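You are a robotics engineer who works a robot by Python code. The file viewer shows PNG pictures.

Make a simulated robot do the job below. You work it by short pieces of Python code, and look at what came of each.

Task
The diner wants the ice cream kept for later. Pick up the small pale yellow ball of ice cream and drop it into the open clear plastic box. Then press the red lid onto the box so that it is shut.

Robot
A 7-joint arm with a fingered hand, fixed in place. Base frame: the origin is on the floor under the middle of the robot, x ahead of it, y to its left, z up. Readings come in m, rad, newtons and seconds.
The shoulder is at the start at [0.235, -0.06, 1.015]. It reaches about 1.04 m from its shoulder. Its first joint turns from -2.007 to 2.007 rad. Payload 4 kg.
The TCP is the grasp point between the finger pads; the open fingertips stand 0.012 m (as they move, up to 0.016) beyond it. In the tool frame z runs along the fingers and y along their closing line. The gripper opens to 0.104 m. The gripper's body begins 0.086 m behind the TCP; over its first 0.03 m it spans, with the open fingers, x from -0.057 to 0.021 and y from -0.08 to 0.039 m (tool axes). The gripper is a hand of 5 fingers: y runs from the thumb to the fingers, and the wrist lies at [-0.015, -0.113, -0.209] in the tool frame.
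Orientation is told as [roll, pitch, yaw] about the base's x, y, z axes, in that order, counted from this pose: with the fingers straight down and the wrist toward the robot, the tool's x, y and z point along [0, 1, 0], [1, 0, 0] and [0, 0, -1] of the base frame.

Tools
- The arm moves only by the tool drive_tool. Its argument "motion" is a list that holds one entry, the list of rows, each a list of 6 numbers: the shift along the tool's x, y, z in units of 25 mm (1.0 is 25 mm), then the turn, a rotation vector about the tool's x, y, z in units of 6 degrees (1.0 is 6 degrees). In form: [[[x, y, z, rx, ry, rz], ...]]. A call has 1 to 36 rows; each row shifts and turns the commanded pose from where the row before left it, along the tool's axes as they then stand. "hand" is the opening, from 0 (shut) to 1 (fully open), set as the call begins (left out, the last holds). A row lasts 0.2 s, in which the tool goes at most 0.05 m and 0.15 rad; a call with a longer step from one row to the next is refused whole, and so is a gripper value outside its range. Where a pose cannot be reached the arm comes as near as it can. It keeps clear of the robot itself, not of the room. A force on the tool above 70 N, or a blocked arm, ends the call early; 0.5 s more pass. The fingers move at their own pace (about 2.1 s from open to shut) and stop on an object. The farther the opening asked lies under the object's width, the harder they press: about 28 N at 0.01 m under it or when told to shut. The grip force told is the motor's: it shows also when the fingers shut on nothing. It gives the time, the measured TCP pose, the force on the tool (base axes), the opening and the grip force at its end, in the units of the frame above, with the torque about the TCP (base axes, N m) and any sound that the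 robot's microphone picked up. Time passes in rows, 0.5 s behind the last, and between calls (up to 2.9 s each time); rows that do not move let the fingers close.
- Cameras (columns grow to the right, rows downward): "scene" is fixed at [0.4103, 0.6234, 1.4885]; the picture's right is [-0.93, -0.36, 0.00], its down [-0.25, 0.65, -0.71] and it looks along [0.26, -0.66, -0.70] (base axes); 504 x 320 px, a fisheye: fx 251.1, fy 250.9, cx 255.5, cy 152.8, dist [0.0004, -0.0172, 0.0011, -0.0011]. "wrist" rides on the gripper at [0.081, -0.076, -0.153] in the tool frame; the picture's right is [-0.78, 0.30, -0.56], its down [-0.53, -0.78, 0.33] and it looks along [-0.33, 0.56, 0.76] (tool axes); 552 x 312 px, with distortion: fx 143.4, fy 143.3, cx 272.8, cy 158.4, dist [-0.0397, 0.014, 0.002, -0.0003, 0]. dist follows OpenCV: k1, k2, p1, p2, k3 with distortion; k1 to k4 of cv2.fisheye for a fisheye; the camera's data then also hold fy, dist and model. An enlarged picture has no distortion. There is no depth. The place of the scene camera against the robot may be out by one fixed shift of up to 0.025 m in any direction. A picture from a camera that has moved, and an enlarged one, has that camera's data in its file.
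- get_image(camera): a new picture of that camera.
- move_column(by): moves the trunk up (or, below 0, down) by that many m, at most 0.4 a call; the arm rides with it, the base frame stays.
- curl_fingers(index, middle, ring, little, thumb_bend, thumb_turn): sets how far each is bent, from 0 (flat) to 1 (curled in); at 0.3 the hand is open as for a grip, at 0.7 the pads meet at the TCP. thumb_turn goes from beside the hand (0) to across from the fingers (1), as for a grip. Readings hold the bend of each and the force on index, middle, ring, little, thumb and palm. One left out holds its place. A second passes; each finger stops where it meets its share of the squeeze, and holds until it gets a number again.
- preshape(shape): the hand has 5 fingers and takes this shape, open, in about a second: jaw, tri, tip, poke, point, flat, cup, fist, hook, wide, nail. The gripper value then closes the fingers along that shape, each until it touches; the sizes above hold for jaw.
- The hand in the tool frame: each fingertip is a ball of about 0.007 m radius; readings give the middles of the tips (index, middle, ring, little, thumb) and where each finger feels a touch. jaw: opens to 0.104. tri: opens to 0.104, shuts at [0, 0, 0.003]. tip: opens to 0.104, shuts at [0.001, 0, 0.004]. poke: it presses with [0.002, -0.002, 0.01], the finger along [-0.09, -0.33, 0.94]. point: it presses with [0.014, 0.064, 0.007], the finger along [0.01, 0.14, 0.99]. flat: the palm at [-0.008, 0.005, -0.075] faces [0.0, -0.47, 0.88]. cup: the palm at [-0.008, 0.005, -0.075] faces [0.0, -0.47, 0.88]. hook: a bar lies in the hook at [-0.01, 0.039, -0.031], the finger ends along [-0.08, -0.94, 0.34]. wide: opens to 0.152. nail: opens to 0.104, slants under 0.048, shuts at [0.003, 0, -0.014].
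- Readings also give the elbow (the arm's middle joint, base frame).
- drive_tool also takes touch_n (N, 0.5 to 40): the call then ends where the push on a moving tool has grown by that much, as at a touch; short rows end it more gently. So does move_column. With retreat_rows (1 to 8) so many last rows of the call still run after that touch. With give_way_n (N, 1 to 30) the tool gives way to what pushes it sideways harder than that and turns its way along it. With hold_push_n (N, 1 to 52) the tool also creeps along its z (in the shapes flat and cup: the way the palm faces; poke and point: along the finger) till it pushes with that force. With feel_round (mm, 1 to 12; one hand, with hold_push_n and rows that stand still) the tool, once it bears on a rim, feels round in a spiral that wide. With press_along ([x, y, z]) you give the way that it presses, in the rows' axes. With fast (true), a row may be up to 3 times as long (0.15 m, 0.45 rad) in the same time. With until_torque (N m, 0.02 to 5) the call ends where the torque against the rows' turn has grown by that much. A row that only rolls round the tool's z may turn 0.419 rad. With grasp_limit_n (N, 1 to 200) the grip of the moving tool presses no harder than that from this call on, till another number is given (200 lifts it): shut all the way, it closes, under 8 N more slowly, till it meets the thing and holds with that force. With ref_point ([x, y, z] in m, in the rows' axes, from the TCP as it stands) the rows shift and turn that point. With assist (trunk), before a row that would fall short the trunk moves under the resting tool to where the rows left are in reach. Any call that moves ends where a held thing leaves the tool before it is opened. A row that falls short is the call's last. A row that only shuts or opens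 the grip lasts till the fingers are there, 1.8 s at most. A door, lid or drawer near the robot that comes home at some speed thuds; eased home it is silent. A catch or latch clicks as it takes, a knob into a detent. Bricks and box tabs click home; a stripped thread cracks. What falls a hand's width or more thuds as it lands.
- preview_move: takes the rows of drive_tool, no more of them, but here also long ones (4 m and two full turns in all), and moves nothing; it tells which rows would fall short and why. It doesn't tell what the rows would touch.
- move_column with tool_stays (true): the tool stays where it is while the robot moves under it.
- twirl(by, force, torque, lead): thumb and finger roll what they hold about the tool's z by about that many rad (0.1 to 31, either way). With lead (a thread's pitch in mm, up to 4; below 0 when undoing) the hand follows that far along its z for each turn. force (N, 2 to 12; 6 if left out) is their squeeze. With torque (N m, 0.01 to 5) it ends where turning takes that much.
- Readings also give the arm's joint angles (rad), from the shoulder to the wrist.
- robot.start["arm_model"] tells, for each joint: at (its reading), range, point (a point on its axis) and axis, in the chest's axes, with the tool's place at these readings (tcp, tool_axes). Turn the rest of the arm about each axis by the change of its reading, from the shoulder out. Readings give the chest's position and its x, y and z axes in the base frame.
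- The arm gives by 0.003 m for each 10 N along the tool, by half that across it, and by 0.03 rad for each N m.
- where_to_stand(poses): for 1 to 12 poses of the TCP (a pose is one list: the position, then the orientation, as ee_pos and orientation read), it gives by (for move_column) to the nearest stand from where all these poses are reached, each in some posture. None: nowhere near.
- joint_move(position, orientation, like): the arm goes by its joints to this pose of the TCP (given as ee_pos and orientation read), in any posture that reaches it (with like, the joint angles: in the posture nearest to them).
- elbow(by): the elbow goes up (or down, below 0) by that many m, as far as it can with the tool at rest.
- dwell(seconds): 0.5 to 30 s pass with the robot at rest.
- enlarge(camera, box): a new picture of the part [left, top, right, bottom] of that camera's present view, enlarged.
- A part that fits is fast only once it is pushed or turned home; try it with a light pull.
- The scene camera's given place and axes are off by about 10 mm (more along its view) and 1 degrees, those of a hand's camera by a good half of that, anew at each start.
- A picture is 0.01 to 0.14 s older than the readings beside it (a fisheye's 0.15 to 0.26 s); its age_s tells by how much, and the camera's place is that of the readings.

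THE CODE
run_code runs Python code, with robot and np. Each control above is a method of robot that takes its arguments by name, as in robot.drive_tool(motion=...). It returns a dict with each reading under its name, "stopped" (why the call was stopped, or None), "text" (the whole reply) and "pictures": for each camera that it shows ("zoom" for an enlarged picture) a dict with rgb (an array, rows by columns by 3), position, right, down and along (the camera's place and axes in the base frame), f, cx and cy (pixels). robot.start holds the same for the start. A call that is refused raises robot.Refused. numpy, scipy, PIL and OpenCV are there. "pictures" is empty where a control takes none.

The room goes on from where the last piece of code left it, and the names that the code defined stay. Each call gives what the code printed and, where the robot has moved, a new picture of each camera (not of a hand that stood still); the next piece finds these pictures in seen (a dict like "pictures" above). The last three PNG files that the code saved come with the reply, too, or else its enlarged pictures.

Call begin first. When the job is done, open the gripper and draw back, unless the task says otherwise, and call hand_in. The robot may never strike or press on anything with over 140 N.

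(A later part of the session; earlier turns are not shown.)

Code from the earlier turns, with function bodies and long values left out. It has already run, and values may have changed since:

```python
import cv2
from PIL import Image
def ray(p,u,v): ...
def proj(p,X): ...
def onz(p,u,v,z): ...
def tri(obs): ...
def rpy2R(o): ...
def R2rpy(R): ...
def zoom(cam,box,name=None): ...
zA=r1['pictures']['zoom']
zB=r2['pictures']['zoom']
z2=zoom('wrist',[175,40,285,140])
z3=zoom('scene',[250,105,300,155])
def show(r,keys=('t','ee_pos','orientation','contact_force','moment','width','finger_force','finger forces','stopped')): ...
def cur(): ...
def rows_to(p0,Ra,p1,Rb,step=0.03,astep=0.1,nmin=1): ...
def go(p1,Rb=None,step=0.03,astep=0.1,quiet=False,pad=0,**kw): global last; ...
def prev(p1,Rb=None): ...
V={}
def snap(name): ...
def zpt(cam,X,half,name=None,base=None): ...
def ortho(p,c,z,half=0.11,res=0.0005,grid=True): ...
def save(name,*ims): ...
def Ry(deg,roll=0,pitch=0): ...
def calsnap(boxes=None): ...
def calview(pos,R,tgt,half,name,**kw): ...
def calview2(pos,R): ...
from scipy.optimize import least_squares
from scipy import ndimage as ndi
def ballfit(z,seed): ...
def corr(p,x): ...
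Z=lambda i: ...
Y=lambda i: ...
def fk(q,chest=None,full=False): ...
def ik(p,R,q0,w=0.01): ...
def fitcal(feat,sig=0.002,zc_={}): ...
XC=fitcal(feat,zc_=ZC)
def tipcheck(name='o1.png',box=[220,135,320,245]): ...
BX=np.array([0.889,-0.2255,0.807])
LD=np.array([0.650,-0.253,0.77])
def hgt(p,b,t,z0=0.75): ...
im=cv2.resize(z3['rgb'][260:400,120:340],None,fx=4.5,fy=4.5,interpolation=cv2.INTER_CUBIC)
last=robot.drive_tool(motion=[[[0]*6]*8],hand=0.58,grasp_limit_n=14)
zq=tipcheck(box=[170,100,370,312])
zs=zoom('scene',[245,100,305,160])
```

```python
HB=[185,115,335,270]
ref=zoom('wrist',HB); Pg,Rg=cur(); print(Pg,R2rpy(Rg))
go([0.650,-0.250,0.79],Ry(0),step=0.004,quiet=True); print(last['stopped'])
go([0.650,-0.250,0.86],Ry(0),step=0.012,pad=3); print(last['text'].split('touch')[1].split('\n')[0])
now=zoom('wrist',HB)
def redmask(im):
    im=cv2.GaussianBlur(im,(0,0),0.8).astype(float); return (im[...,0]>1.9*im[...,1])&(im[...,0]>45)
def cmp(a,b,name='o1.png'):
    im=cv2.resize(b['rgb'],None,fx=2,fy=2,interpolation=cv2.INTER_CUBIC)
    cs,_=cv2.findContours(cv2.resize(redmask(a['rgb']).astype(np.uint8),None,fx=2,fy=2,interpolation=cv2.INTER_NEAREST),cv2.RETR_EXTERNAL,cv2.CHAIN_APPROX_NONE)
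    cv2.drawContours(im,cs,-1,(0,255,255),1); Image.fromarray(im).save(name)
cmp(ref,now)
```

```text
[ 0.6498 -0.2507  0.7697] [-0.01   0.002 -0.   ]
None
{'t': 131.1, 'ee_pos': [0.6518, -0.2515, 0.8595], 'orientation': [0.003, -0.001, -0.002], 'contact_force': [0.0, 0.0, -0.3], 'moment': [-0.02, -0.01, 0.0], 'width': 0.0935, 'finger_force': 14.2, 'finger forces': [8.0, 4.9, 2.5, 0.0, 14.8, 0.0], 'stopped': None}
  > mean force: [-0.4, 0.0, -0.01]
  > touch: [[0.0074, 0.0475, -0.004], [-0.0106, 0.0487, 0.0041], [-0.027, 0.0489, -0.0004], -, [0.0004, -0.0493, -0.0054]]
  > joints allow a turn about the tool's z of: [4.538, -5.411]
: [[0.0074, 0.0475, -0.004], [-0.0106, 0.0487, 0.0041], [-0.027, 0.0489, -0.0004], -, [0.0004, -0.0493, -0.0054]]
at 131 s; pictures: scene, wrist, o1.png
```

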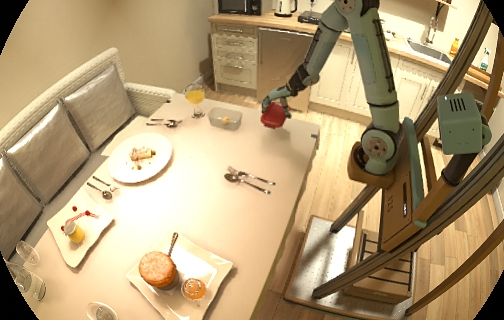

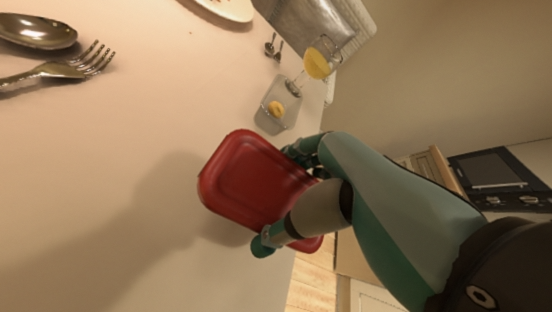

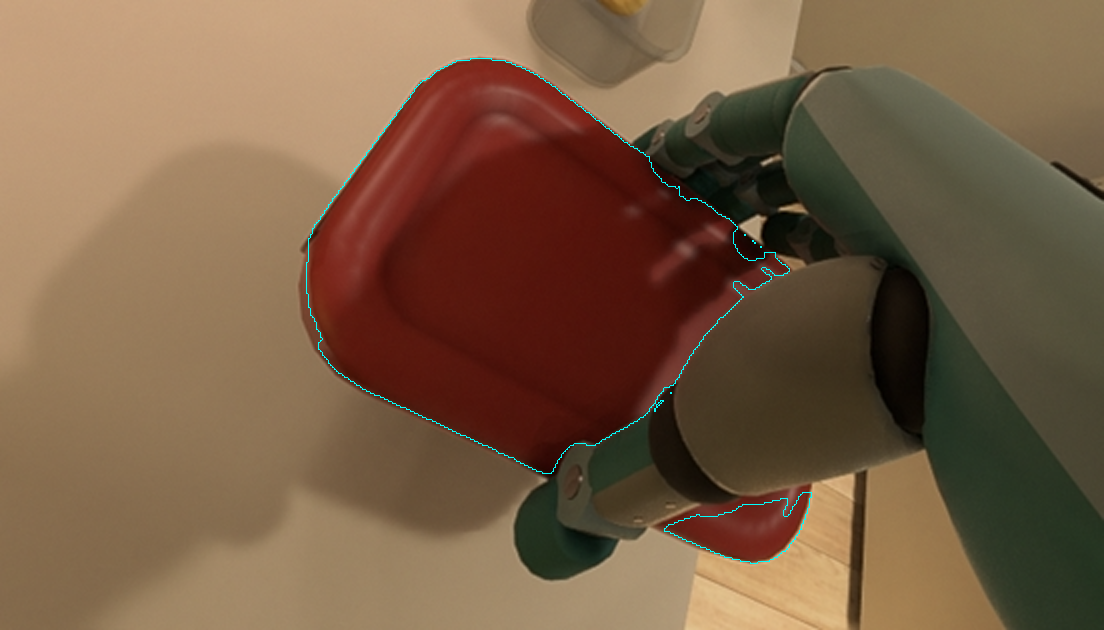

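```python
def rrect(a,b,r,n=14,nc=6):
    P=[];N=[]
    for t in np.linspace(-(a-r),a-r,n):
        P+= [(t,b),(t,-b)]; N+=[(0,1),(0,-1)]
    for t in np.linspace(-(b-r),b-r,n//2):
        P+= [(a,t),(-a,t)]; N+=[(1,0),(-1,0)]
    for sx in(1,-1):
        for sy in(1,-1):
            for t in np.linspace(0,np.pi/2,nc+2)[1:-1]:
                P.append((sx*(a-r+r*np.cos(t)),sy*(b-r+r*np.sin(t)))); N.append((sx*np.cos(t),sy*np.sin(t)))
    return np.array(P),np.array(N)
def fit_rim(p,x0,z,search=0.003):
    q=corr(p,XC); g=cv2.GaussianBlur(p['rgb'].astype(np.float32),(0,0),0.7); g=g[...,0]
    x=np.array(x0,float)
    def world(x):
        P,N=rrect(x[3],x[4],x[5]); c,s_=np.cos(x[2]),np.sin(x[2]); M=np.array([[c,-s_],[s_,c]])
        return P@M.T+x[:2],N@M.T
    for it in range(3):
        P,N=world(x); ts=np.linspace(-search,search,41); E=[];ok=[]
        for a,n in zip(P,N):
            uv=proj(q,np.c_[a+ts[:,None]*n,np.full(41,z)])
            v=ndi.map_coordinates(g,[uv[:,1],uv[:,0]],order=1,cval=np.nan); d=np.gradient(v)
            k=np.nanargmax(d) if np.isfinite(d).all() else 0
            E.append(a+ts[k]*n); ok.append(0<k<40 and v.min()>70)
        E=np.array(E);ok=np.array(ok)
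        r=least_squares(lambda x:((world(x)[0]-E)*world(x)[1]).sum(1)[ok]/0.0003,x,loss='cauchy',x_scale=0.001); x=r.x
    return x,ok.sum(),np.median(abs(r.fun))*0.0003,q['position']
for z in (0.803,0.807,0.811):
    print('z',z)
    for nm in ('h_box','i_box','j_box','b_box2','g_box','a_box'):
        x,n,e_,o=fit_rim(V[nm],[0.888,-0.225,0.02,0.0815,0.0455,0.025],z,0.004); print(nm,x,n,round(e_,5),o)
```

```text
z 0.803
h_box [ 0.8887 -0.2273  0.024   0.0834  0.0466  0.0275] 66 0.00015 [ 0.8041 -0.1556  1.0574]
i_box [ 0.8901 -0.2235  0.0266  0.0836  0.0465  0.0277] 58 8e-05 [ 0.773  -0.2158  1.0902]
j_box [ 0.8898 -0.2247  0.0235  0.0834  0.0466  0.0273] 60 3e-05 [ 0.8064 -0.2786  1.058 ]
b_box2 [ 0.8898 -0.2258  0.0262  0.0832  0.0463  0.0276] 63 3e-05 [ 0.7895 -0.1878  1.1172]
g_box [ 0.8886 -0.2258  0.0266  0.0835  0.0467  0.0275] 54 0.00016 [ 0.8152 -0.1438  1.0268]
a_box [ 0.8884 -0.2273  0.0246  0.0795  0.0464  0.0283] 63 0.00013 [ 0.5903 -0.1695  1.1091]
z 0.807
h_box [ 0.8874 -0.2262  0.0237  0.0821  0.0459  0.0271] 66 0.00016 [ 0.8041 -0.1556  1.0574]
i_box [ 0.8885 -0.2234  0.0264  0.0825  0.0458  0.0272] 57 4e-05 [ 0.773  -0.2158  1.0902]
j_box [ 0.8885 -0.2256  0.024   0.0821  0.0458  0.0268] 60 1e-05 [ 0.8064 -0.2786  1.058 ]
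b_box2 [ 0.8886 -0.2253  0.0257  0.0822  0.0457  0.0273] 63 5e-05 [ 0.7895 -0.1878  1.1172]
g_box [ 0.8873 -0.2244  0.027   0.082   0.0459  0.027 ] 54 0.00016 [ 0.8152 -0.1438  1.0268]
a_box [ 0.89   -0.2264  0.0239  0.0839  0.0458  0.0279] 60 8e-05 [ 0.5903 -0.1695  1.1091]
z 0.811
h_box [ 0.8861 -0.225   0.0241  0.0808  0.0452  0.0267] 66 0.00018 [ 0.8041 -0.1556  1.0574]
i_box [ 0.8869 -0.2233  0.0265  0.0813  0.0452  0.027 ] 58 2e-05 [ 0.773  -0.2158  1.0902]
j_box [ 0.8872 -0.2265  0.0234  0.0807  0.0451  0.0263] 59 3e-05 [ 0.8064 -0.2786  1.058 ]
b_box2 [ 0.8873 -0.2249  0.0265  0.0811  0.0451  0.0269] 64 5e-05 [ 0.7895 -0.1878  1.1172]
g_box [ 0.886  -0.2229  0.0263  0.0805  0.0451  0.0266] 56 0.00016 [ 0.8152 -0.1438  1.0268]
a_box [ 0.8861 -0.2257  0.0238  0.083   0.0452  0.0281] 61 0.00012 [ 0.5903 -0.1695  1.1091]
at 131 s; pictures: none, as the robot has not moved
```

```python
print('glass',tri([(corr(V['h_box'],XC),352,48),(corr(z2,XC),307,154),(corr(V['a_box'],XC),397,72)]))
RL=Ry(91.5)
go([0.68,-0.24,0.87],Ry(0),quiet=True)
prev([0.70,-0.23,0.87],RL)
go([0.70,-0.23,0.87],RL,astep=0.08,quiet=True); print(last['stopped'],last['ee_pos'],last['orientation'])
prev([0.8857,-0.2251,0.80],RL)
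go([0.8857,-0.2251,0.86],RL,step=0.02,pad=3)
now=zoom('wrist',HB); cmp(ref,now)
zs=zoom('scene',[195,80,255,140]); save('o2.png',zs['rgb'])
```

```text
glass (array([ 1.0547, -0.2524,  0.7586]), [0.0003, 0.0002, 0.0003])
every row is in reach
fingertips at the last pose, as now bent (base frame): [[0.691, -0.178, 0.865], [0.708, -0.177, 0.865], [0.724, -0.177, 0.869], [0.741, -0.182, 0.883], [0.7, -0.288, 0.867]]
None [0.6997, -0.2303, 0.8681] [0.005, -0.002, 1.596]
every row is in reach
fingertips at the last pose, as now bent (base frame): [[0.878, -0.172, 0.796], [0.895, -0.171, 0.796], [0.911, -0.171, 0.799], [0.927, -0.176, 0.814], [0.888, -0.283, 0.798]]
{'t': 139.5, 'ee_pos': [0.884, -0.2247, 0.8595], 'orientation': [-0.001, 0.004, 1.596], 'contact_force': [-0.3, 0.2, 0.2], 'moment': [0.01, 0.02, 0.02], 'width': 0.0935, 'finger_force': 14.0, 'finger forces': [7.7, 5.1, 2.3, 0.1, 14.6, 0.1], 'stopped': None}
  > mean force: [0.26, -0.18, 0.16]
  > touch: [[0.0066, 0.0476, -0.0042], [-0.012, 0.0481, 0.004], [-0.0281, 0.0477, 0.0007], -, [0.0, -0.0491, -0.0057]]
  > joints allow a turn about the tool's z of: [2.443, -4.014]
at 140 s; pictures: scene, wrist, o1.png, o2.png
```

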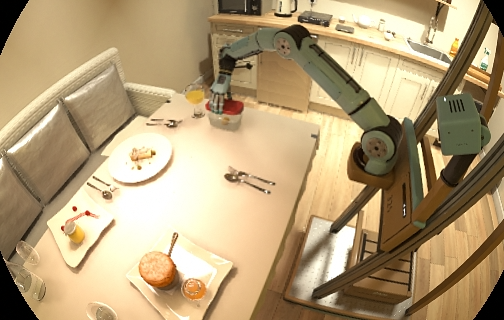

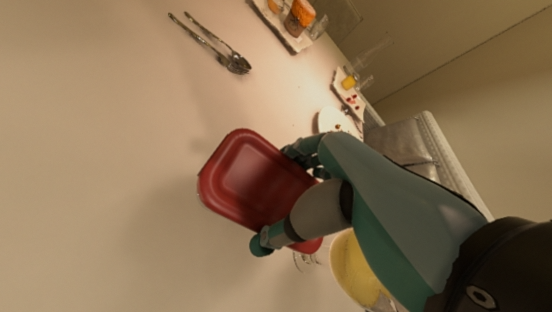

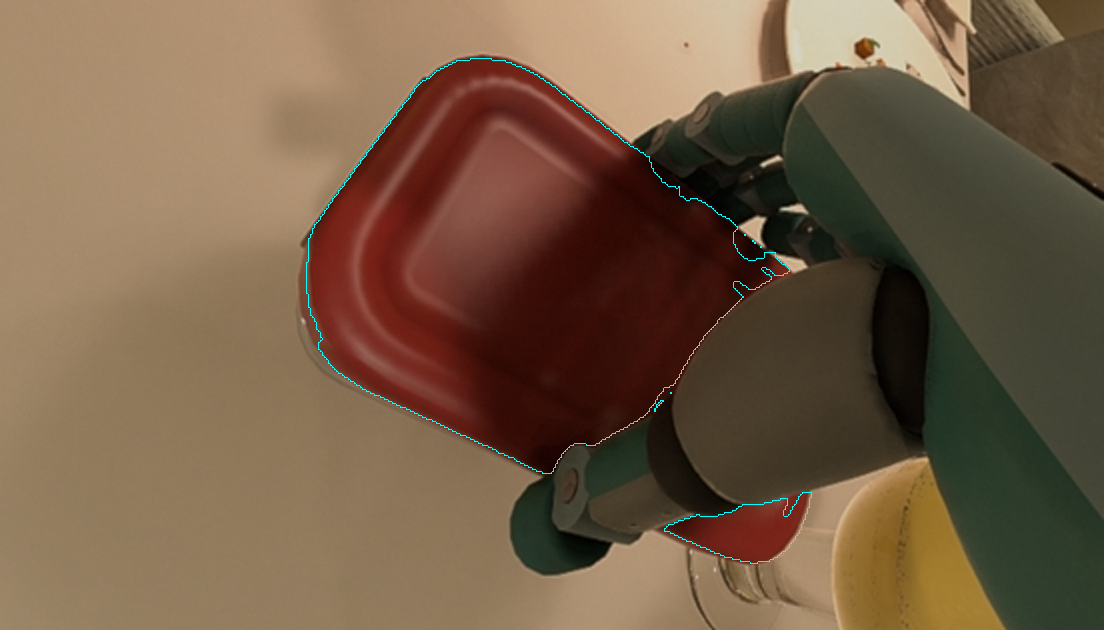

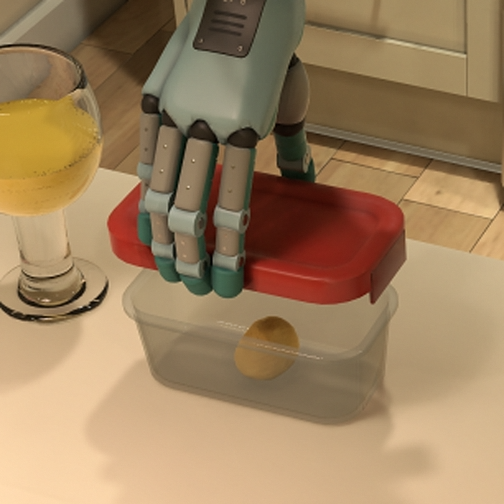

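```python
zbox0=zq_box=None
go([0.8857,-0.2251,0.832],RL,step=0.007,pad=3,touch_n=2)
zs=zoom('scene',[200,92,250,142])
now=zoom('wrist',HB)
# scene camera fit from known points
Ms=np.array([[np.cos(.025),-np.sin(.025)],[np.sin(.025),np.cos(.025)]])
kp=[(zB,362,185,[0.6369,0.4363,0.7728]),(zB,316,246,[0.6304,0.5068,0.8298]),(zA,112,238,[1.0547,-0.2524,0.756]),(zA,90,387,[0.9248,0.0279,0.7515]),
    (z3,163,357,[0.6746,-0.1675,0.75]),(z3,245,375,[0.6254,-0.1675,0.75]),(z3,164,328,[0.6746,-0.1675,0.7725]),(z3,247,346,[0.6254,-0.1675,0.7725])]
def rs_(x): return np.concatenate([(proj(corr(p,x),X)[0]-[u,v])/p['f']/0.001 for p,u,v,X in kp]+[x[:3]/0.02,x[3:]/0.02])
r=least_squares(rs_,np.zeros(6),x_scale=0.01); XS=r.x; print(XS,r.fun.round(1))
def outline(c,yaw,a,b,r_,z):
    t=np.linspace(0,2*np.pi,200); P=np.c_[np.sign(np.cos(t))*(a-r_)+r_*np.cos(t),np.sign(np.sin(t))*(b-r_)+r_*np.sin(t)]
    M=np.array([[np.cos(yaw),-np.sin(yaw)],[np.sin(yaw),np.cos(yaw)]]); return np.c_[P@M.T+np.array(c[:2]),np.full(len(t),z)]
def draw(p,x,curves,k=2):
    im=cv2.resize(p['rgb'],None,fx=k,fy=k,interpolation=cv2.INTER_CUBIC); q=corr(p,x)
    for C,col in curves: cv2.polylines(im,[np.round(((proj(q,C)+.5)*k-.5)*8).astype(np.int32)],True,col,1,cv2.LINE_AA,3)
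    return im
rim=outline([0.888,-0.2252],0.025,0.0821,0.0458,0.027,0.807)
P,Rr=cur()
sk=outline([0.888,-0.2252],0.025,0.0845,0.0485,0.029,P[2]-0.0107); sk2=outline([0.888,-0.2252],0.025,0.0845,0.0485,0.029,P[2]+0.005)
save('o1.png',draw(zs,XS,[(rim,(0,0,255)),(sk,(0,255,255)),(sk2,(255,255,0))]))
save('o2.png',draw(zs,XS,[]))
save('o3.png',draw(now,XC,[(rim,(0,0,255)),(sk,(0,255,255)),(sk2,(255,255,0))]))
```

```text
{'t': 141.4, 'ee_pos': [0.887, -0.2268, 0.8328], 'orientation': [0.002, -0.007, 1.607], 'contact_force': [0.0, -0.7, -0.6], 'moment': [0.01, -0.02, 0.01], 'width': 0.0939, 'finger_force': 14.1, 'finger forces': [7.0, 5.1, 2.5, 0.0, 13.8, 0.0], 'stopped': None}
  > mean force: [-0.04, -0.29, -0.32]
  > touch: [[0.0072, 0.049, -0.0038], [-0.0109, 0.0493, 0.0048], [-0.0271, 0.0477, 0.0004], -, [-0.0003, -0.0493, -0.0051]]
  > joints allow a turn about the tool's z of: [4.887, -4.014]
[-0.0076  0.0122  0.0185  0.026   0.0123 -0.0075] [ 1.5 -0.4 -0.6  0.8  2.9  0.5 -1.5 -0.7 -0.3 -0.7 -1.1  0.8 -0.1 -1.1 -0.8  0.5 -0.4  0.6  0.9  1.3  0.6 -0.4]
at 141 s; pictures: scene, wrist, o1.png, o2.png, o3.png
```

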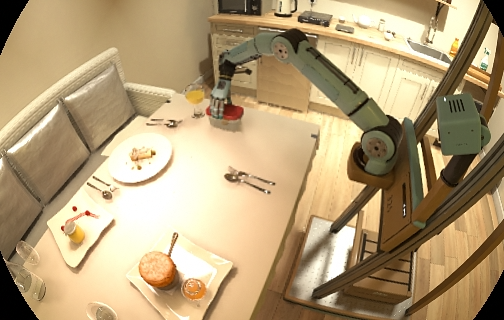

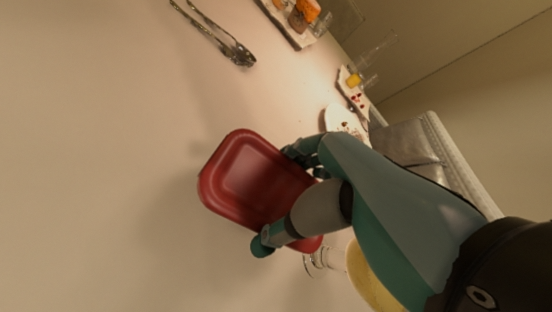

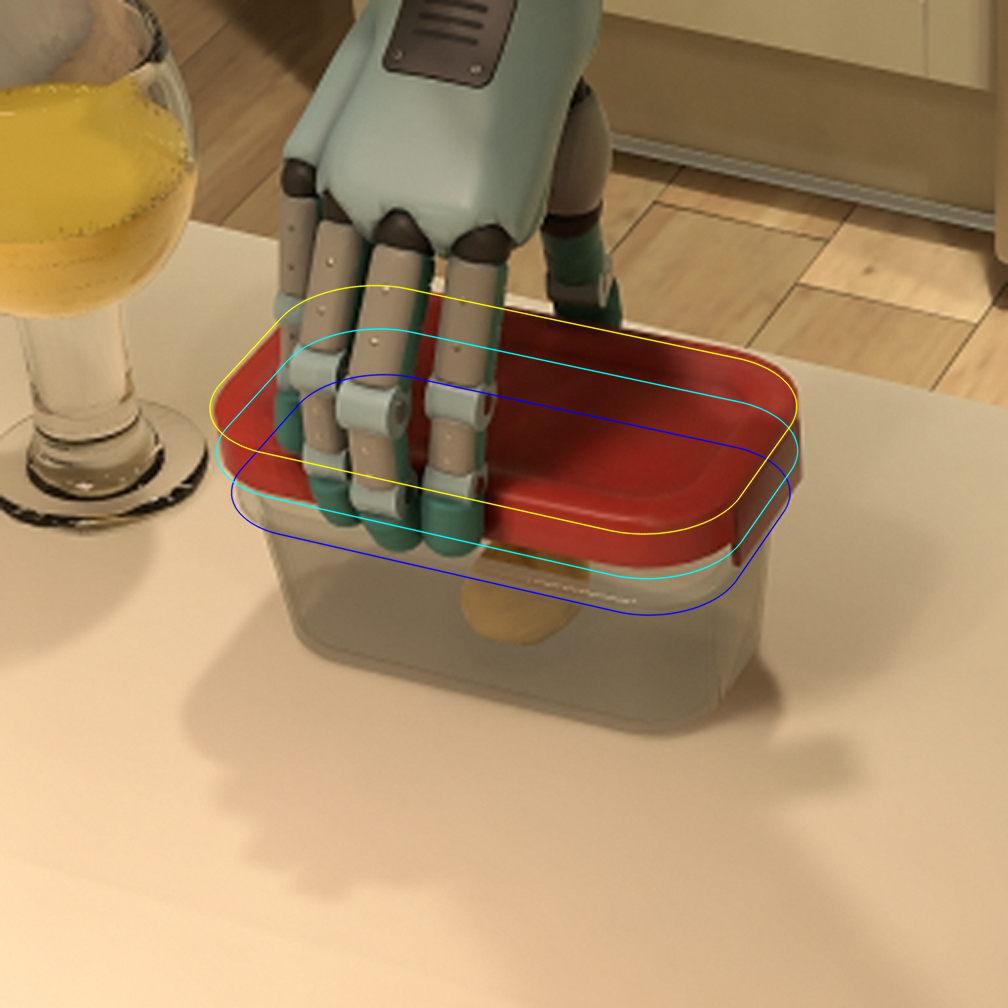

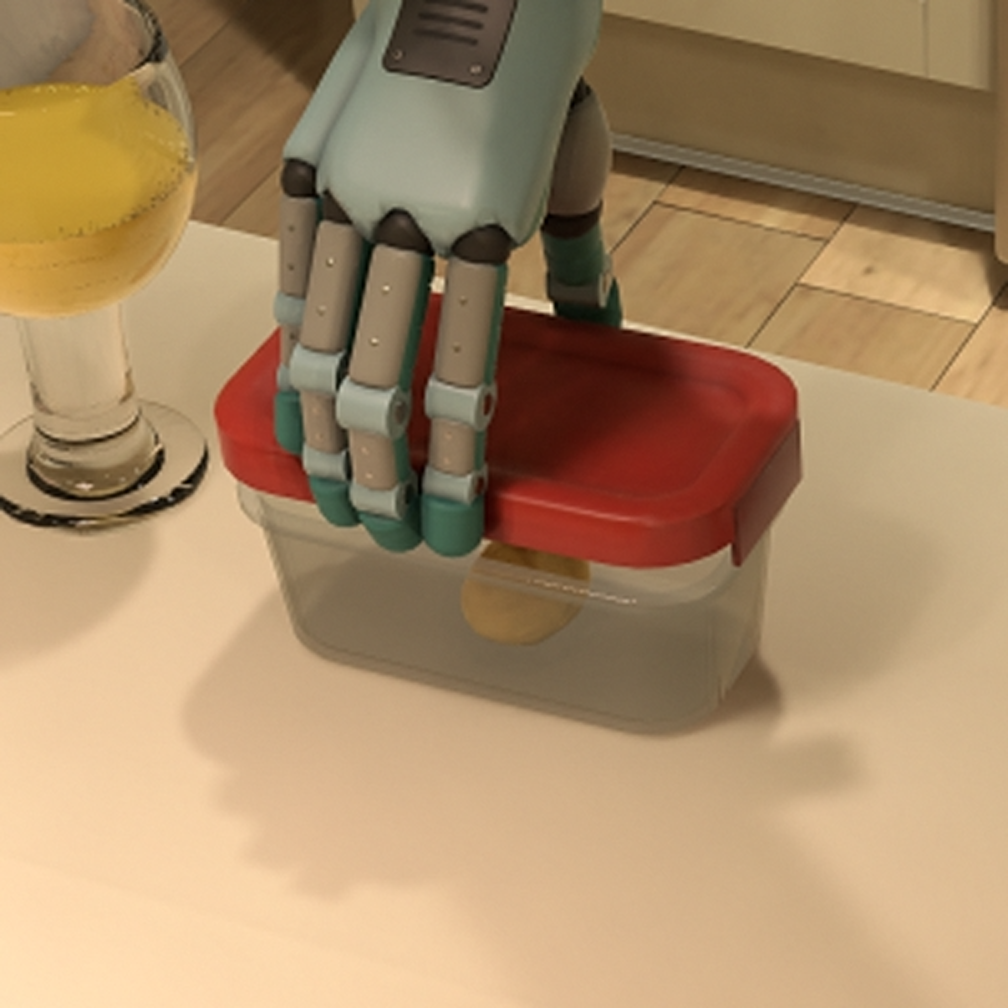

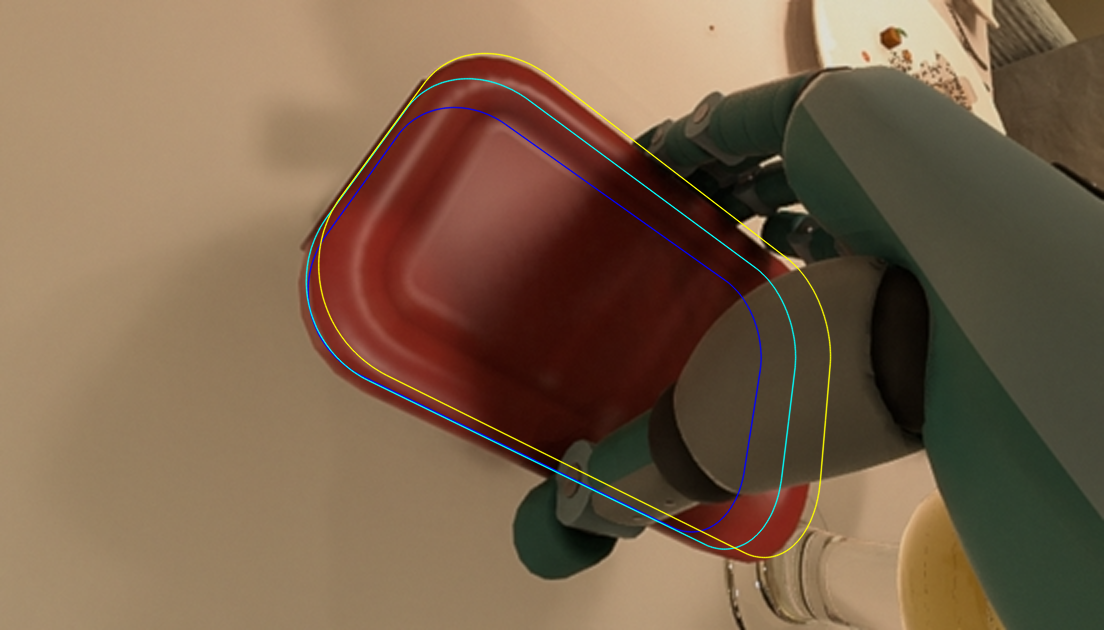

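```python
def rel(d=(0,0,0),rv=(0,0,0),n=1,pad=2,**kw):
    """relative move in base axes, using nominal tool axes RN"""
    global last
    row=[float(x) for x in np.r_[RN.T@np.array(d,float)/0.025/n, RN.T@np.array(rv,float)/np.deg2rad(6)/n]]
    last=robot.drive_tool(motion=[[row]*n+[[0]*6]*pad],**kw); return last
RN=RL
def avgpose(k=8):
    out=[];z=0
    for i in range(k):
        dz=[0.004,0.003,-0.004,-0.003][i%4]; z+=dz
        rel((0,0,dz)); out.append(np.r_[np.array(last['ee_pos'])-[0,0,z],last['orientation']])
    out=np.array(out); print(out); print('mean',out.mean(0),'sd',out.std(0)); return out.mean(0)
m=avgpose()
now=zoom('wrist',HB); cmp(ref,now)
```

```text
[[ 0.8867 -0.2248  0.8328  0.002  -0.007   1.607 ]
 [ 0.8874 -0.2252  0.8327  0.002  -0.007   1.607 ]
 [ 0.8864 -0.2247  0.8323  0.002  -0.007   1.607 ]
 [ 0.8873 -0.2257  0.832   0.003  -0.007   1.607 ]
 [ 0.8873 -0.2264  0.8321  0.002  -0.007   1.607 ]
 [ 0.8861 -0.2251  0.8314  0.002  -0.007   1.607 ]
 [ 0.8859 -0.2251  0.8323  0.002  -0.007   1.607 ]
 [ 0.8872 -0.225   0.833   0.002  -0.007   1.607 ]]
mean [ 0.8868 -0.2253  0.8323  0.0021 -0.007   1.607 ] sd [0.0006 0.0005 0.0005 0.0003 0.     0.    ]
at 147 s; pictures: scene, wrist, o1.png
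```

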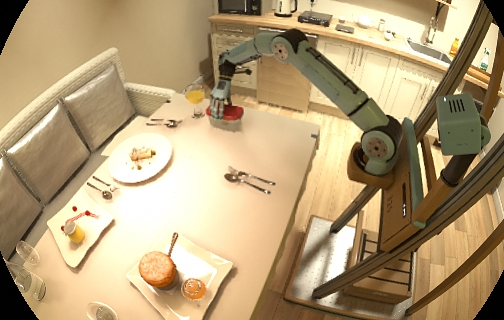

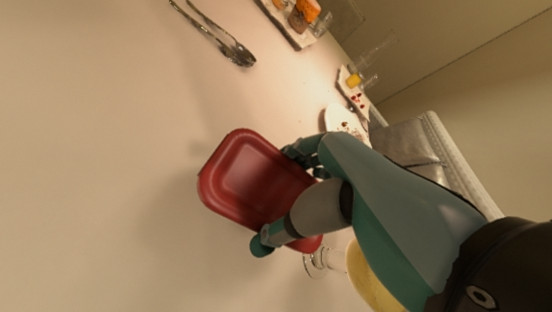

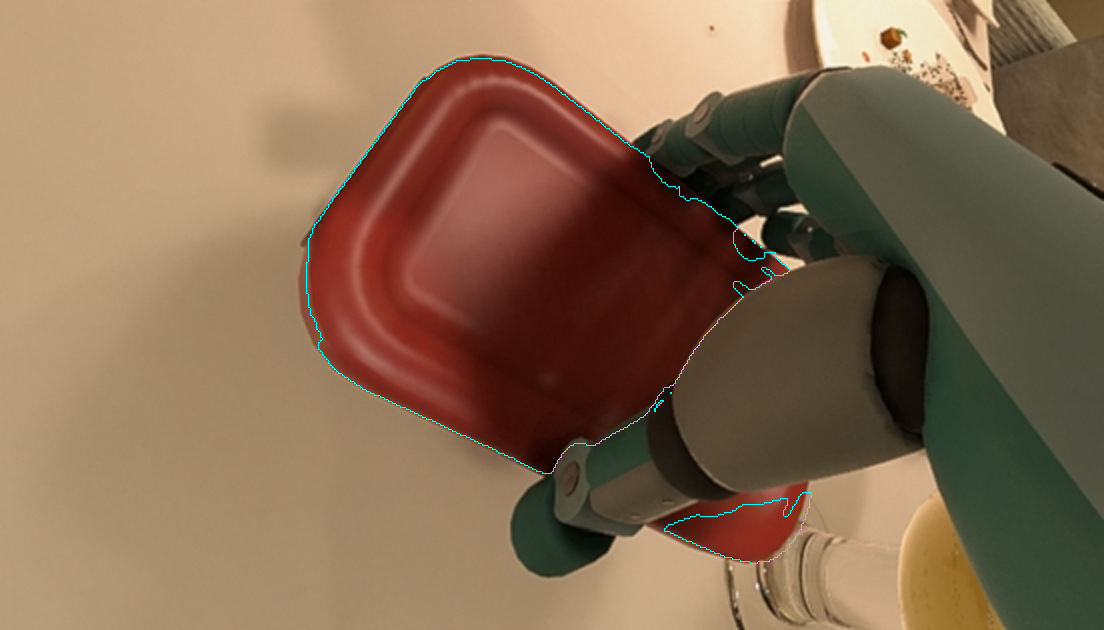

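```python
rel((-0.0006,0.0006,0),(-0.003,-0.005,-0.004)); show(last)
rel((0,0,-0.033),n=33,pad=0,touch_n=2.5); show(last)
zs=zoom('scene',[200,92,250,142]); save('o2.png',draw(zs,XS,[]))
now=zoom('wrist',HB); cmp(ref,now)
```

```text
{'t': 148.0, 'ee_pos': [0.8867, -0.2251, 0.8329], 'orientation': [-0.005, 0.0, 1.597], 'contact_force': [-0.4, 0.1, -0.4], 'moment': [0.04, -0.06, 0.02], 'width': 0.0942, 'finger_force': 14.3, 'finger forces': [7.9, 5.3, 1.5, 0.0, 13.5, 0.0], 'stopped': None}
  > mean force: [0.08, 0.43, -0.62]
  > touch: [[0.0072, 0.0494, -0.0039], [-0.0109, 0.049, 0.004], [-0.027, 0.0481, 0.0015], -, [0.0001, -0.049, -0.005]]
  > joints allow a turn about the tool's z of: [4.887, -4.014]
{'t': 153.3, 'ee_pos': [0.8861, -0.2247, 0.8124], 'orientation': [-0.007, -0.001, 1.597], 'contact_force': [0.6, 0.8, 0.3], 'moment': [-0.03, -0.03, 0.03], 'width': 0.0942, 'finger_force': 13.5, 'finger forces': [7.5, 5.1, 1.5, 0.0, 14.0, 0.0], 'stopped': "stopped in row 24: the force on the tool changed by as much as was asked; the commanded pose now lies on the row's line, as far along as the tool got"}
  > touch: [[0.0072, 0.0484, -0.0038], [-0.0111, 0.0491, 0.0039], [-0.0277, 0.0484, 0.0011], -, [0.0003, -0.0492, -0.0045]]
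  > joints allow a turn about the tool's z of: [5.061, -4.014]
  > stopped in row 24: the force on the tool changed by as much as was asked; the commanded pose now lies on the row's line, as far along as the tool got
at 153 s; pictures: scene, wrist, o2.png, o1.png
```

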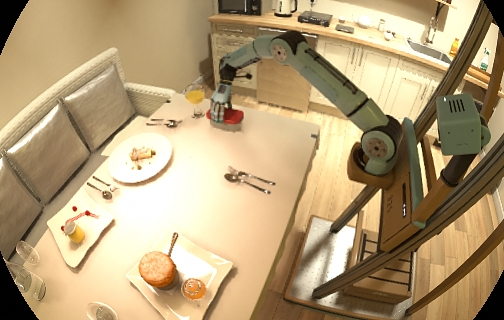

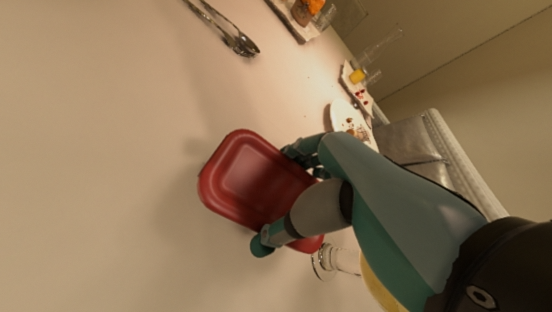

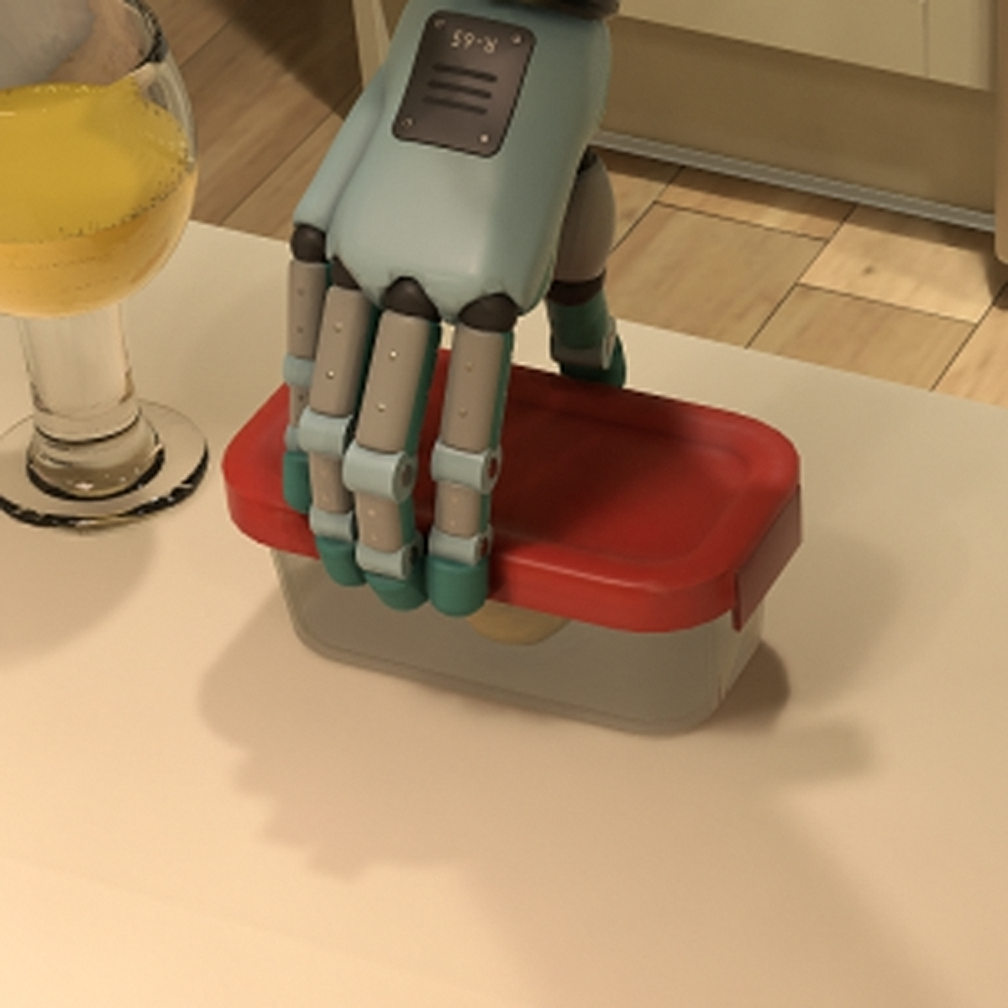

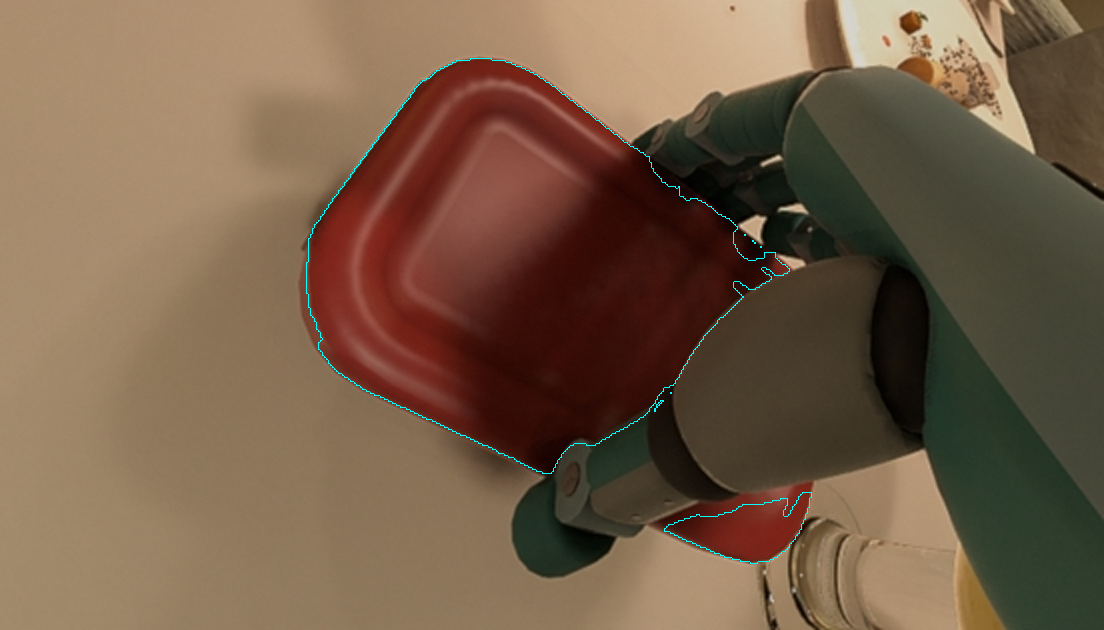

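```python
last=robot.drive_tool(motion=[[[0]*6]*10],hold_push_n=10); print(last['text'])
zs=zoom('scene',[200,92,250,142]); save('o2.png',draw(zs,XS,[]))
now=zoom('wrist',HB); cmp(ref,now)
```

```text
t: 155.7
ee_pos: [0.8868, -0.2245, 0.8097]
orientation: [-0.011, 0.002, 1.6]
contact_force: [-1.4, 0.2, 9.1]
mean force: [-0.66, -0.07, 7.54]
moment: [-0.23, -0.03, 0.01]
width: 0.0939
finger_force: 14.7
shape: wide
bend: [0.34, 0.34, 0.34, 0.4, 0.21, 0.98]
finger forces: [7.4, 4.9, 1.3, 0.1, 15.8, 0.1]
fingertips: [[0.0063, 0.054, 0.0035], [-0.0114, 0.0538, 0.004], [-0.027, 0.0544, 0.0013], [-0.0432, 0.0473, -0.0135], [-0.0011, -0.0567, 0.0019]]
touch: [[0.0059, 0.0498, -0.004], [-0.0113, 0.0494, 0.0034], [-0.0273, 0.0486, 0.0002], -, [0.0006, -0.0485, -0.0065]]
joint angles: [0.309, 1.042, -0.169, 1.119, -2.402, -1.375, 0.826]
elbow: [0.601, -0.1846, 1.1942]
joints allow a turn about the tool's z of: [5.061, -4.014]
trunk travel left (down, up): [-0.548, 0.362]
chest position: [0.2369, -0.0009, 1.0133]
chest axes: [[1.0, 0.0, -0.0008], [0.0, 1.0, 0.0005], [0.0008, -0.0005, 1.0]]
at 156 s; pictures: scene, wrist, o2.png, o1.png
```

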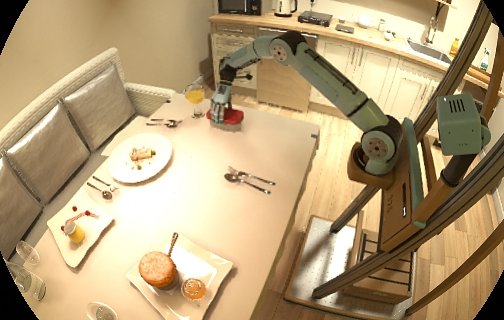

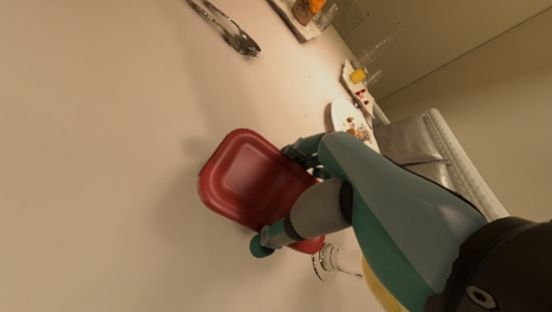

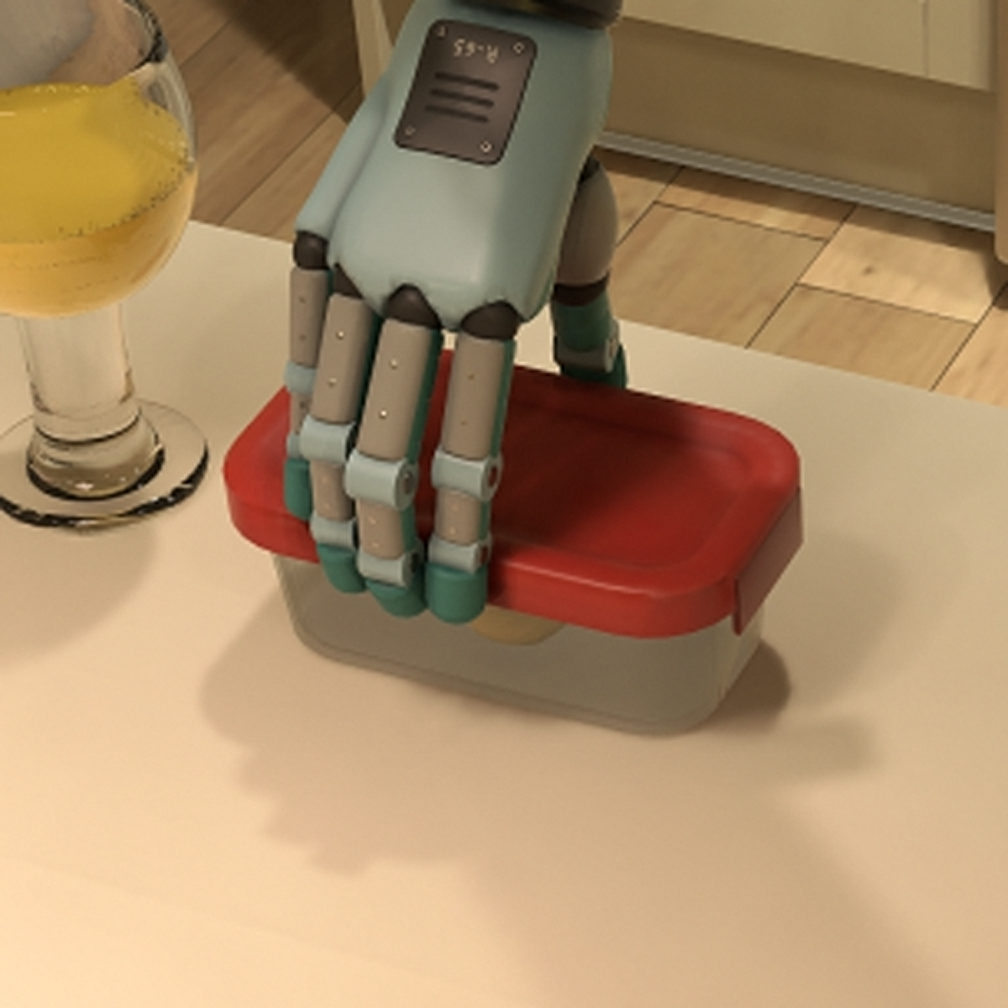

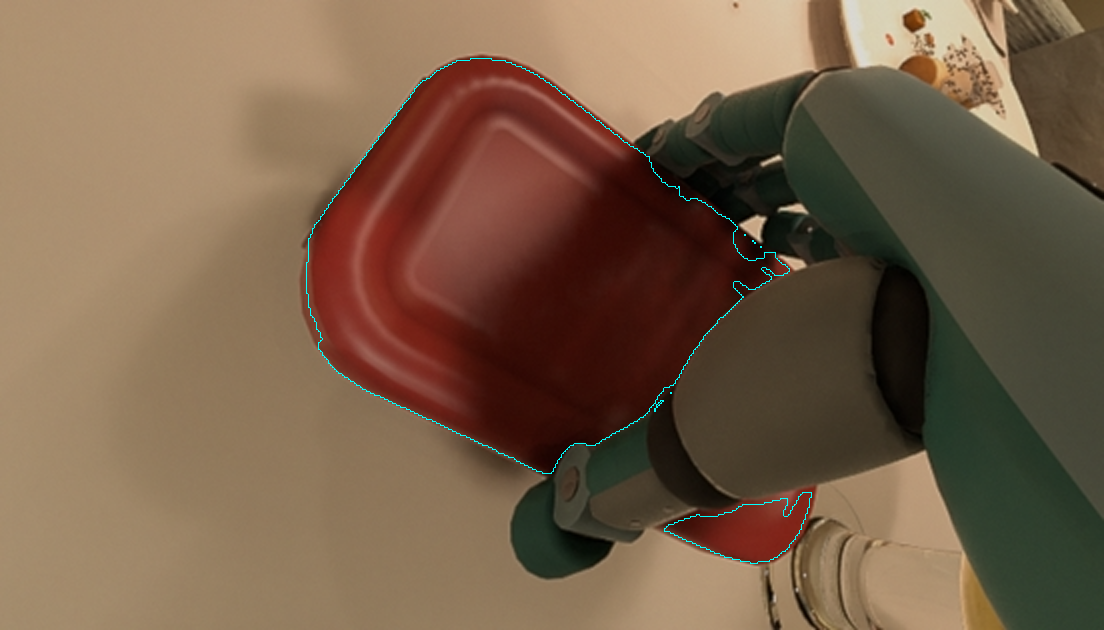

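```python
rel((0,0,0.002),n=2); show(last)
last=robot.drive_tool(motion=[[[0]*6]*5],hand=0.80); show(last)
go([0.886,-0.225,0.89],RL,step=0.012,pad=3)
zs_rest=zoom('scene',[200,92,250,142]); save('o2.png',draw(zs_rest,XS,[]))
V['rest']=zpt('wrist',BX,100)
save('o1.png',draw(V['rest'],XC,[(rim,(0,0,255)),(outline([0.888,-0.2252],0.025,0.0845,0.0485,0.029,0.816),(255,255,0))]))
```

```text
{'t': 156.5, 'ee_pos': [0.8866, -0.2245, 0.8101], 'orientation': [-0.008, 0.009, 1.596], 'contact_force': [-1.1, 0.0, 7.9], 'moment': [-0.29, -0.04, 0.0], 'width': 0.0939, 'finger_force': 14.2, 'finger forces': [7.3, 5.3, 1.4, 0.1, 15.9, 0.0], 'stopped': None}
  > mean force: [-0.45, -0.02, 8.13]
  > touch: [[0.0064, 0.0488, -0.0043], [-0.0112, 0.0486, 0.0039], [-0.0268, 0.0487, -0.0002], -, [0.0004, -0.0491, -0.0072]]
  > joints allow a turn about the tool's z of: [5.061, -4.014]
{'t': 160.0, 'ee_pos': [0.8862, -0.2237, 0.8115], 'orientation': [-0.011, 0.011, 1.598], 'contact_force': [-0.6, -0.8, -0.1], 'moment': [0.01, -0.04, 0.01], 'width': 0.1195, 'finger_force': 0.1, 'finger forces': [0.1, 0.0, 0.0, 0.1, 0.0, 0.0], 'stopped': None}
  > mean force: [0.07, -0.02, 0.29]
  > joints allow a turn about the tool's z of: [5.061, -4.014]
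  > heard: snap
{'t': 162.1, 'ee_pos': [0.8872, -0.2263, 0.8855], 'orientation': [0.007, -0.007, 1.597], 'contact_force': [-0.4, -0.3, -0.1], 'moment': [-0.03, 0.01, 0.02], 'width': 0.1195, 'finger_force': 0.1, 'finger forces': [0.0, 0.0, 0.1, 0.0, 0.0, 0.0], 'stopped': None}
  > mean force: [-0.01, 0.02, 0.21]
  > joints allow a turn about the tool's z of: [2.443, -1.047]
at 162 s; pictures: scene, wrist, o2.png, o1.png
```

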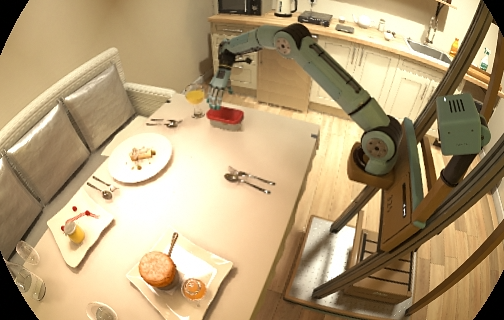

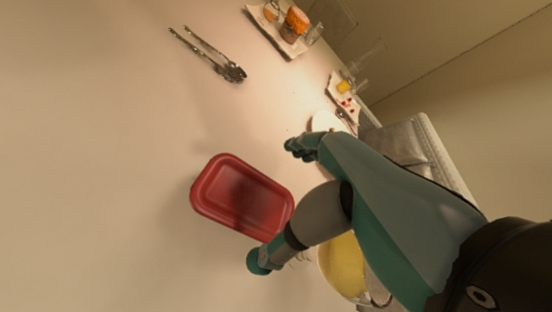

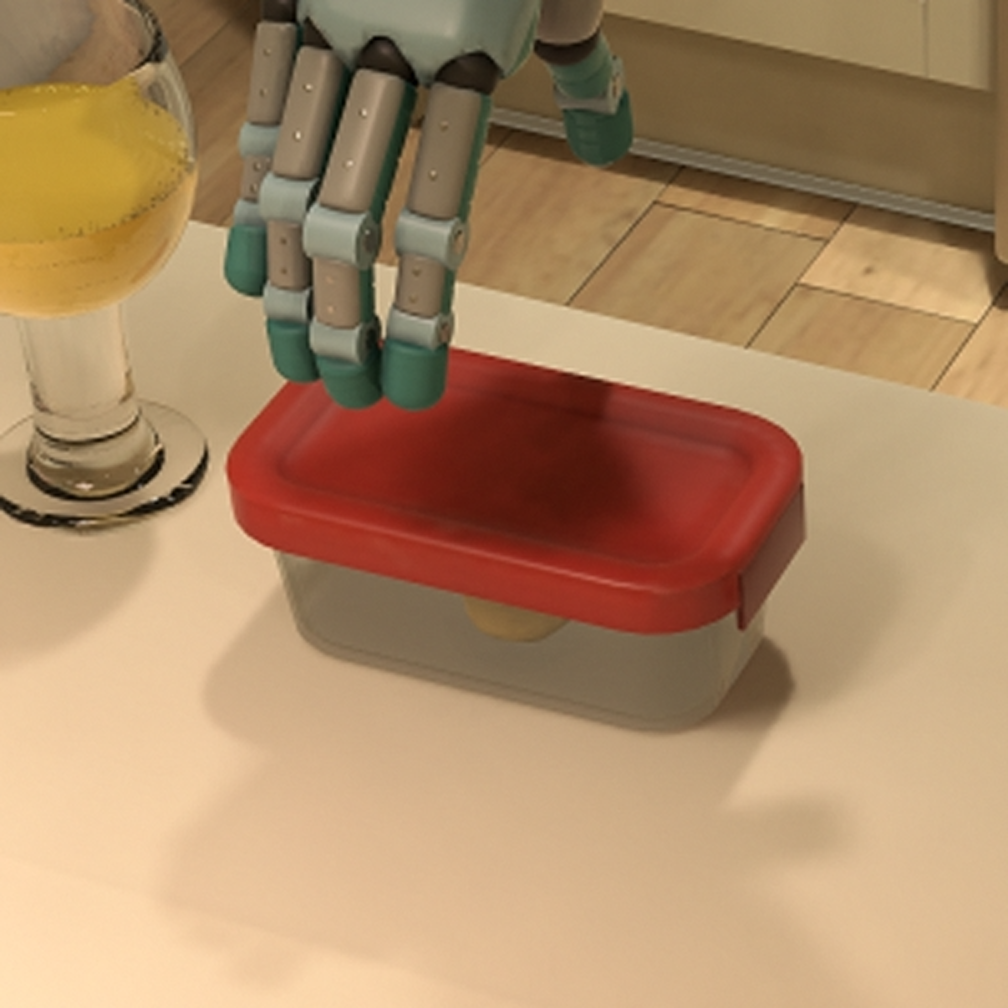

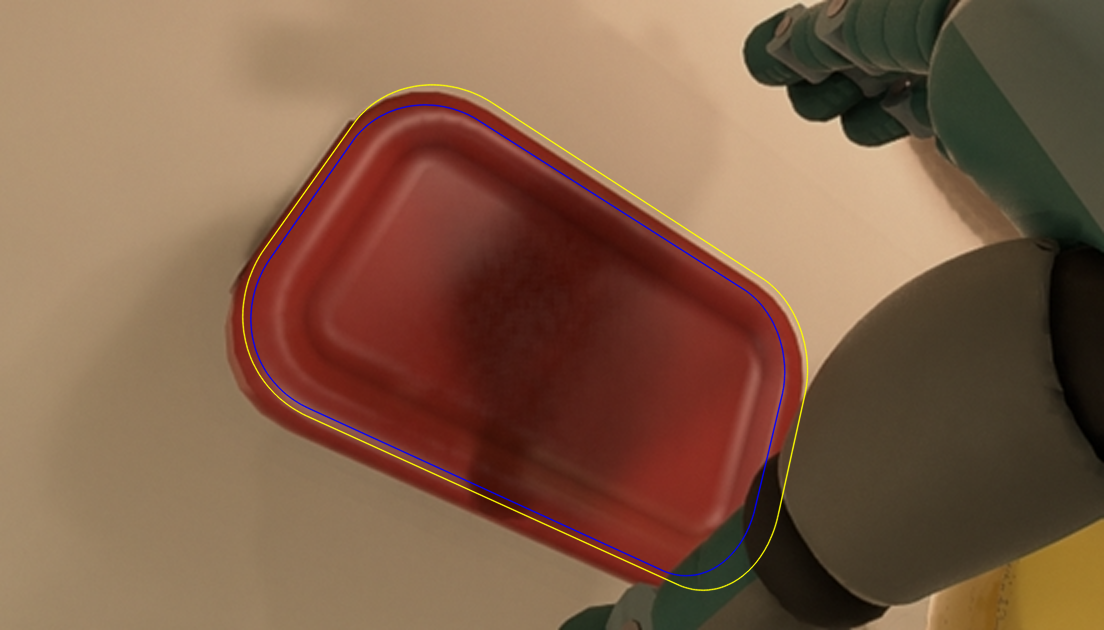

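```python
last=robot.preshape(shape='jaw')
last=robot.drive_tool(motion=[[[0]*6]*2],hand=0.03,grasp_limit_n=200); print(last['width'],last['fingertips'])
go([0.8855,-0.2262,0.845],RL,step=0.015,quiet=True)
rel((0,0,-0.03),n=20,pad=0,touch_n=2.5); show(last)
last=robot.drive_tool(motion=[[[0]*6]*14],hold_push_n=28); show(last); print(last['fingertips'])
zs=zoom('scene',[200,92,250,142]); save('o2.png',draw(zs,XS,[]))
```

```text
0.0023 [[0.0055, 0.0085, 0.0041], [-0.011, 0.0092, 0.004], [-0.0285, 0.009, -0.0002], [-0.043, 0.011, -0.0117], [0.0003, -0.0088, 0.0036]]
{'t': 172.8, 'ee_pos': [0.8861, -0.2262, 0.8255], 'orientation': [-0.001, -0.002, 1.598], 'contact_force': [-0.6, 0.5, 2.0], 'moment': [-0.05, 0.01, -0.01], 'width': 0.0029, 'finger_force': 0.1, 'finger forces': [0.1, 0.0, 0.0, 0.1, 1.9, 0.0], 'stopped': "stopped in row 16: the force on the tool changed by as much as was asked; the commanded pose now lies on the row's line, as far along as the tool got"}
  > touch: [-, -, -, -, [0.0031, -0.0131, 0.012]]
  > joints allow a turn about the tool's z of: [4.887, -4.014]
  > stopped in row 16: the force on the tool changed by as much as was asked; the commanded pose now lies on the row's line, as far along as the tool got
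{'t': 176.2, 'ee_pos': [0.8862, -0.2274, 0.8243], 'orientation': [-0.002, -0.001, 1.596], 'contact_force': [-1.6, -1.2, 27.9], 'moment': [-0.11, 0.2, -0.04], 'width': 0.0059, 'finger_force': 7.6, 'finger forces': [12.5, 0.0, 0.0, 0.1, 14.6, 0.1], 'stopped': None}
  > mean force: [-1.69, -1.42, 24.66]
  > touch: [[0.0097, 0.0094, 0.0108], -, -, -, [0.0042, -0.0117, 0.0113]]
  > joints allow a turn about the tool's z of: [5.061, -4.014]
[[0.0058, 0.008, 0.0033], [-0.0112, 0.0064, 0.0031], [-0.0285, 0.009, -0.0002], [-0.043, 0.011, -0.0117], [0.0007, -0.0092, 0.0018]]
at 176 s; pictures: scene, wrist, o2.png
```

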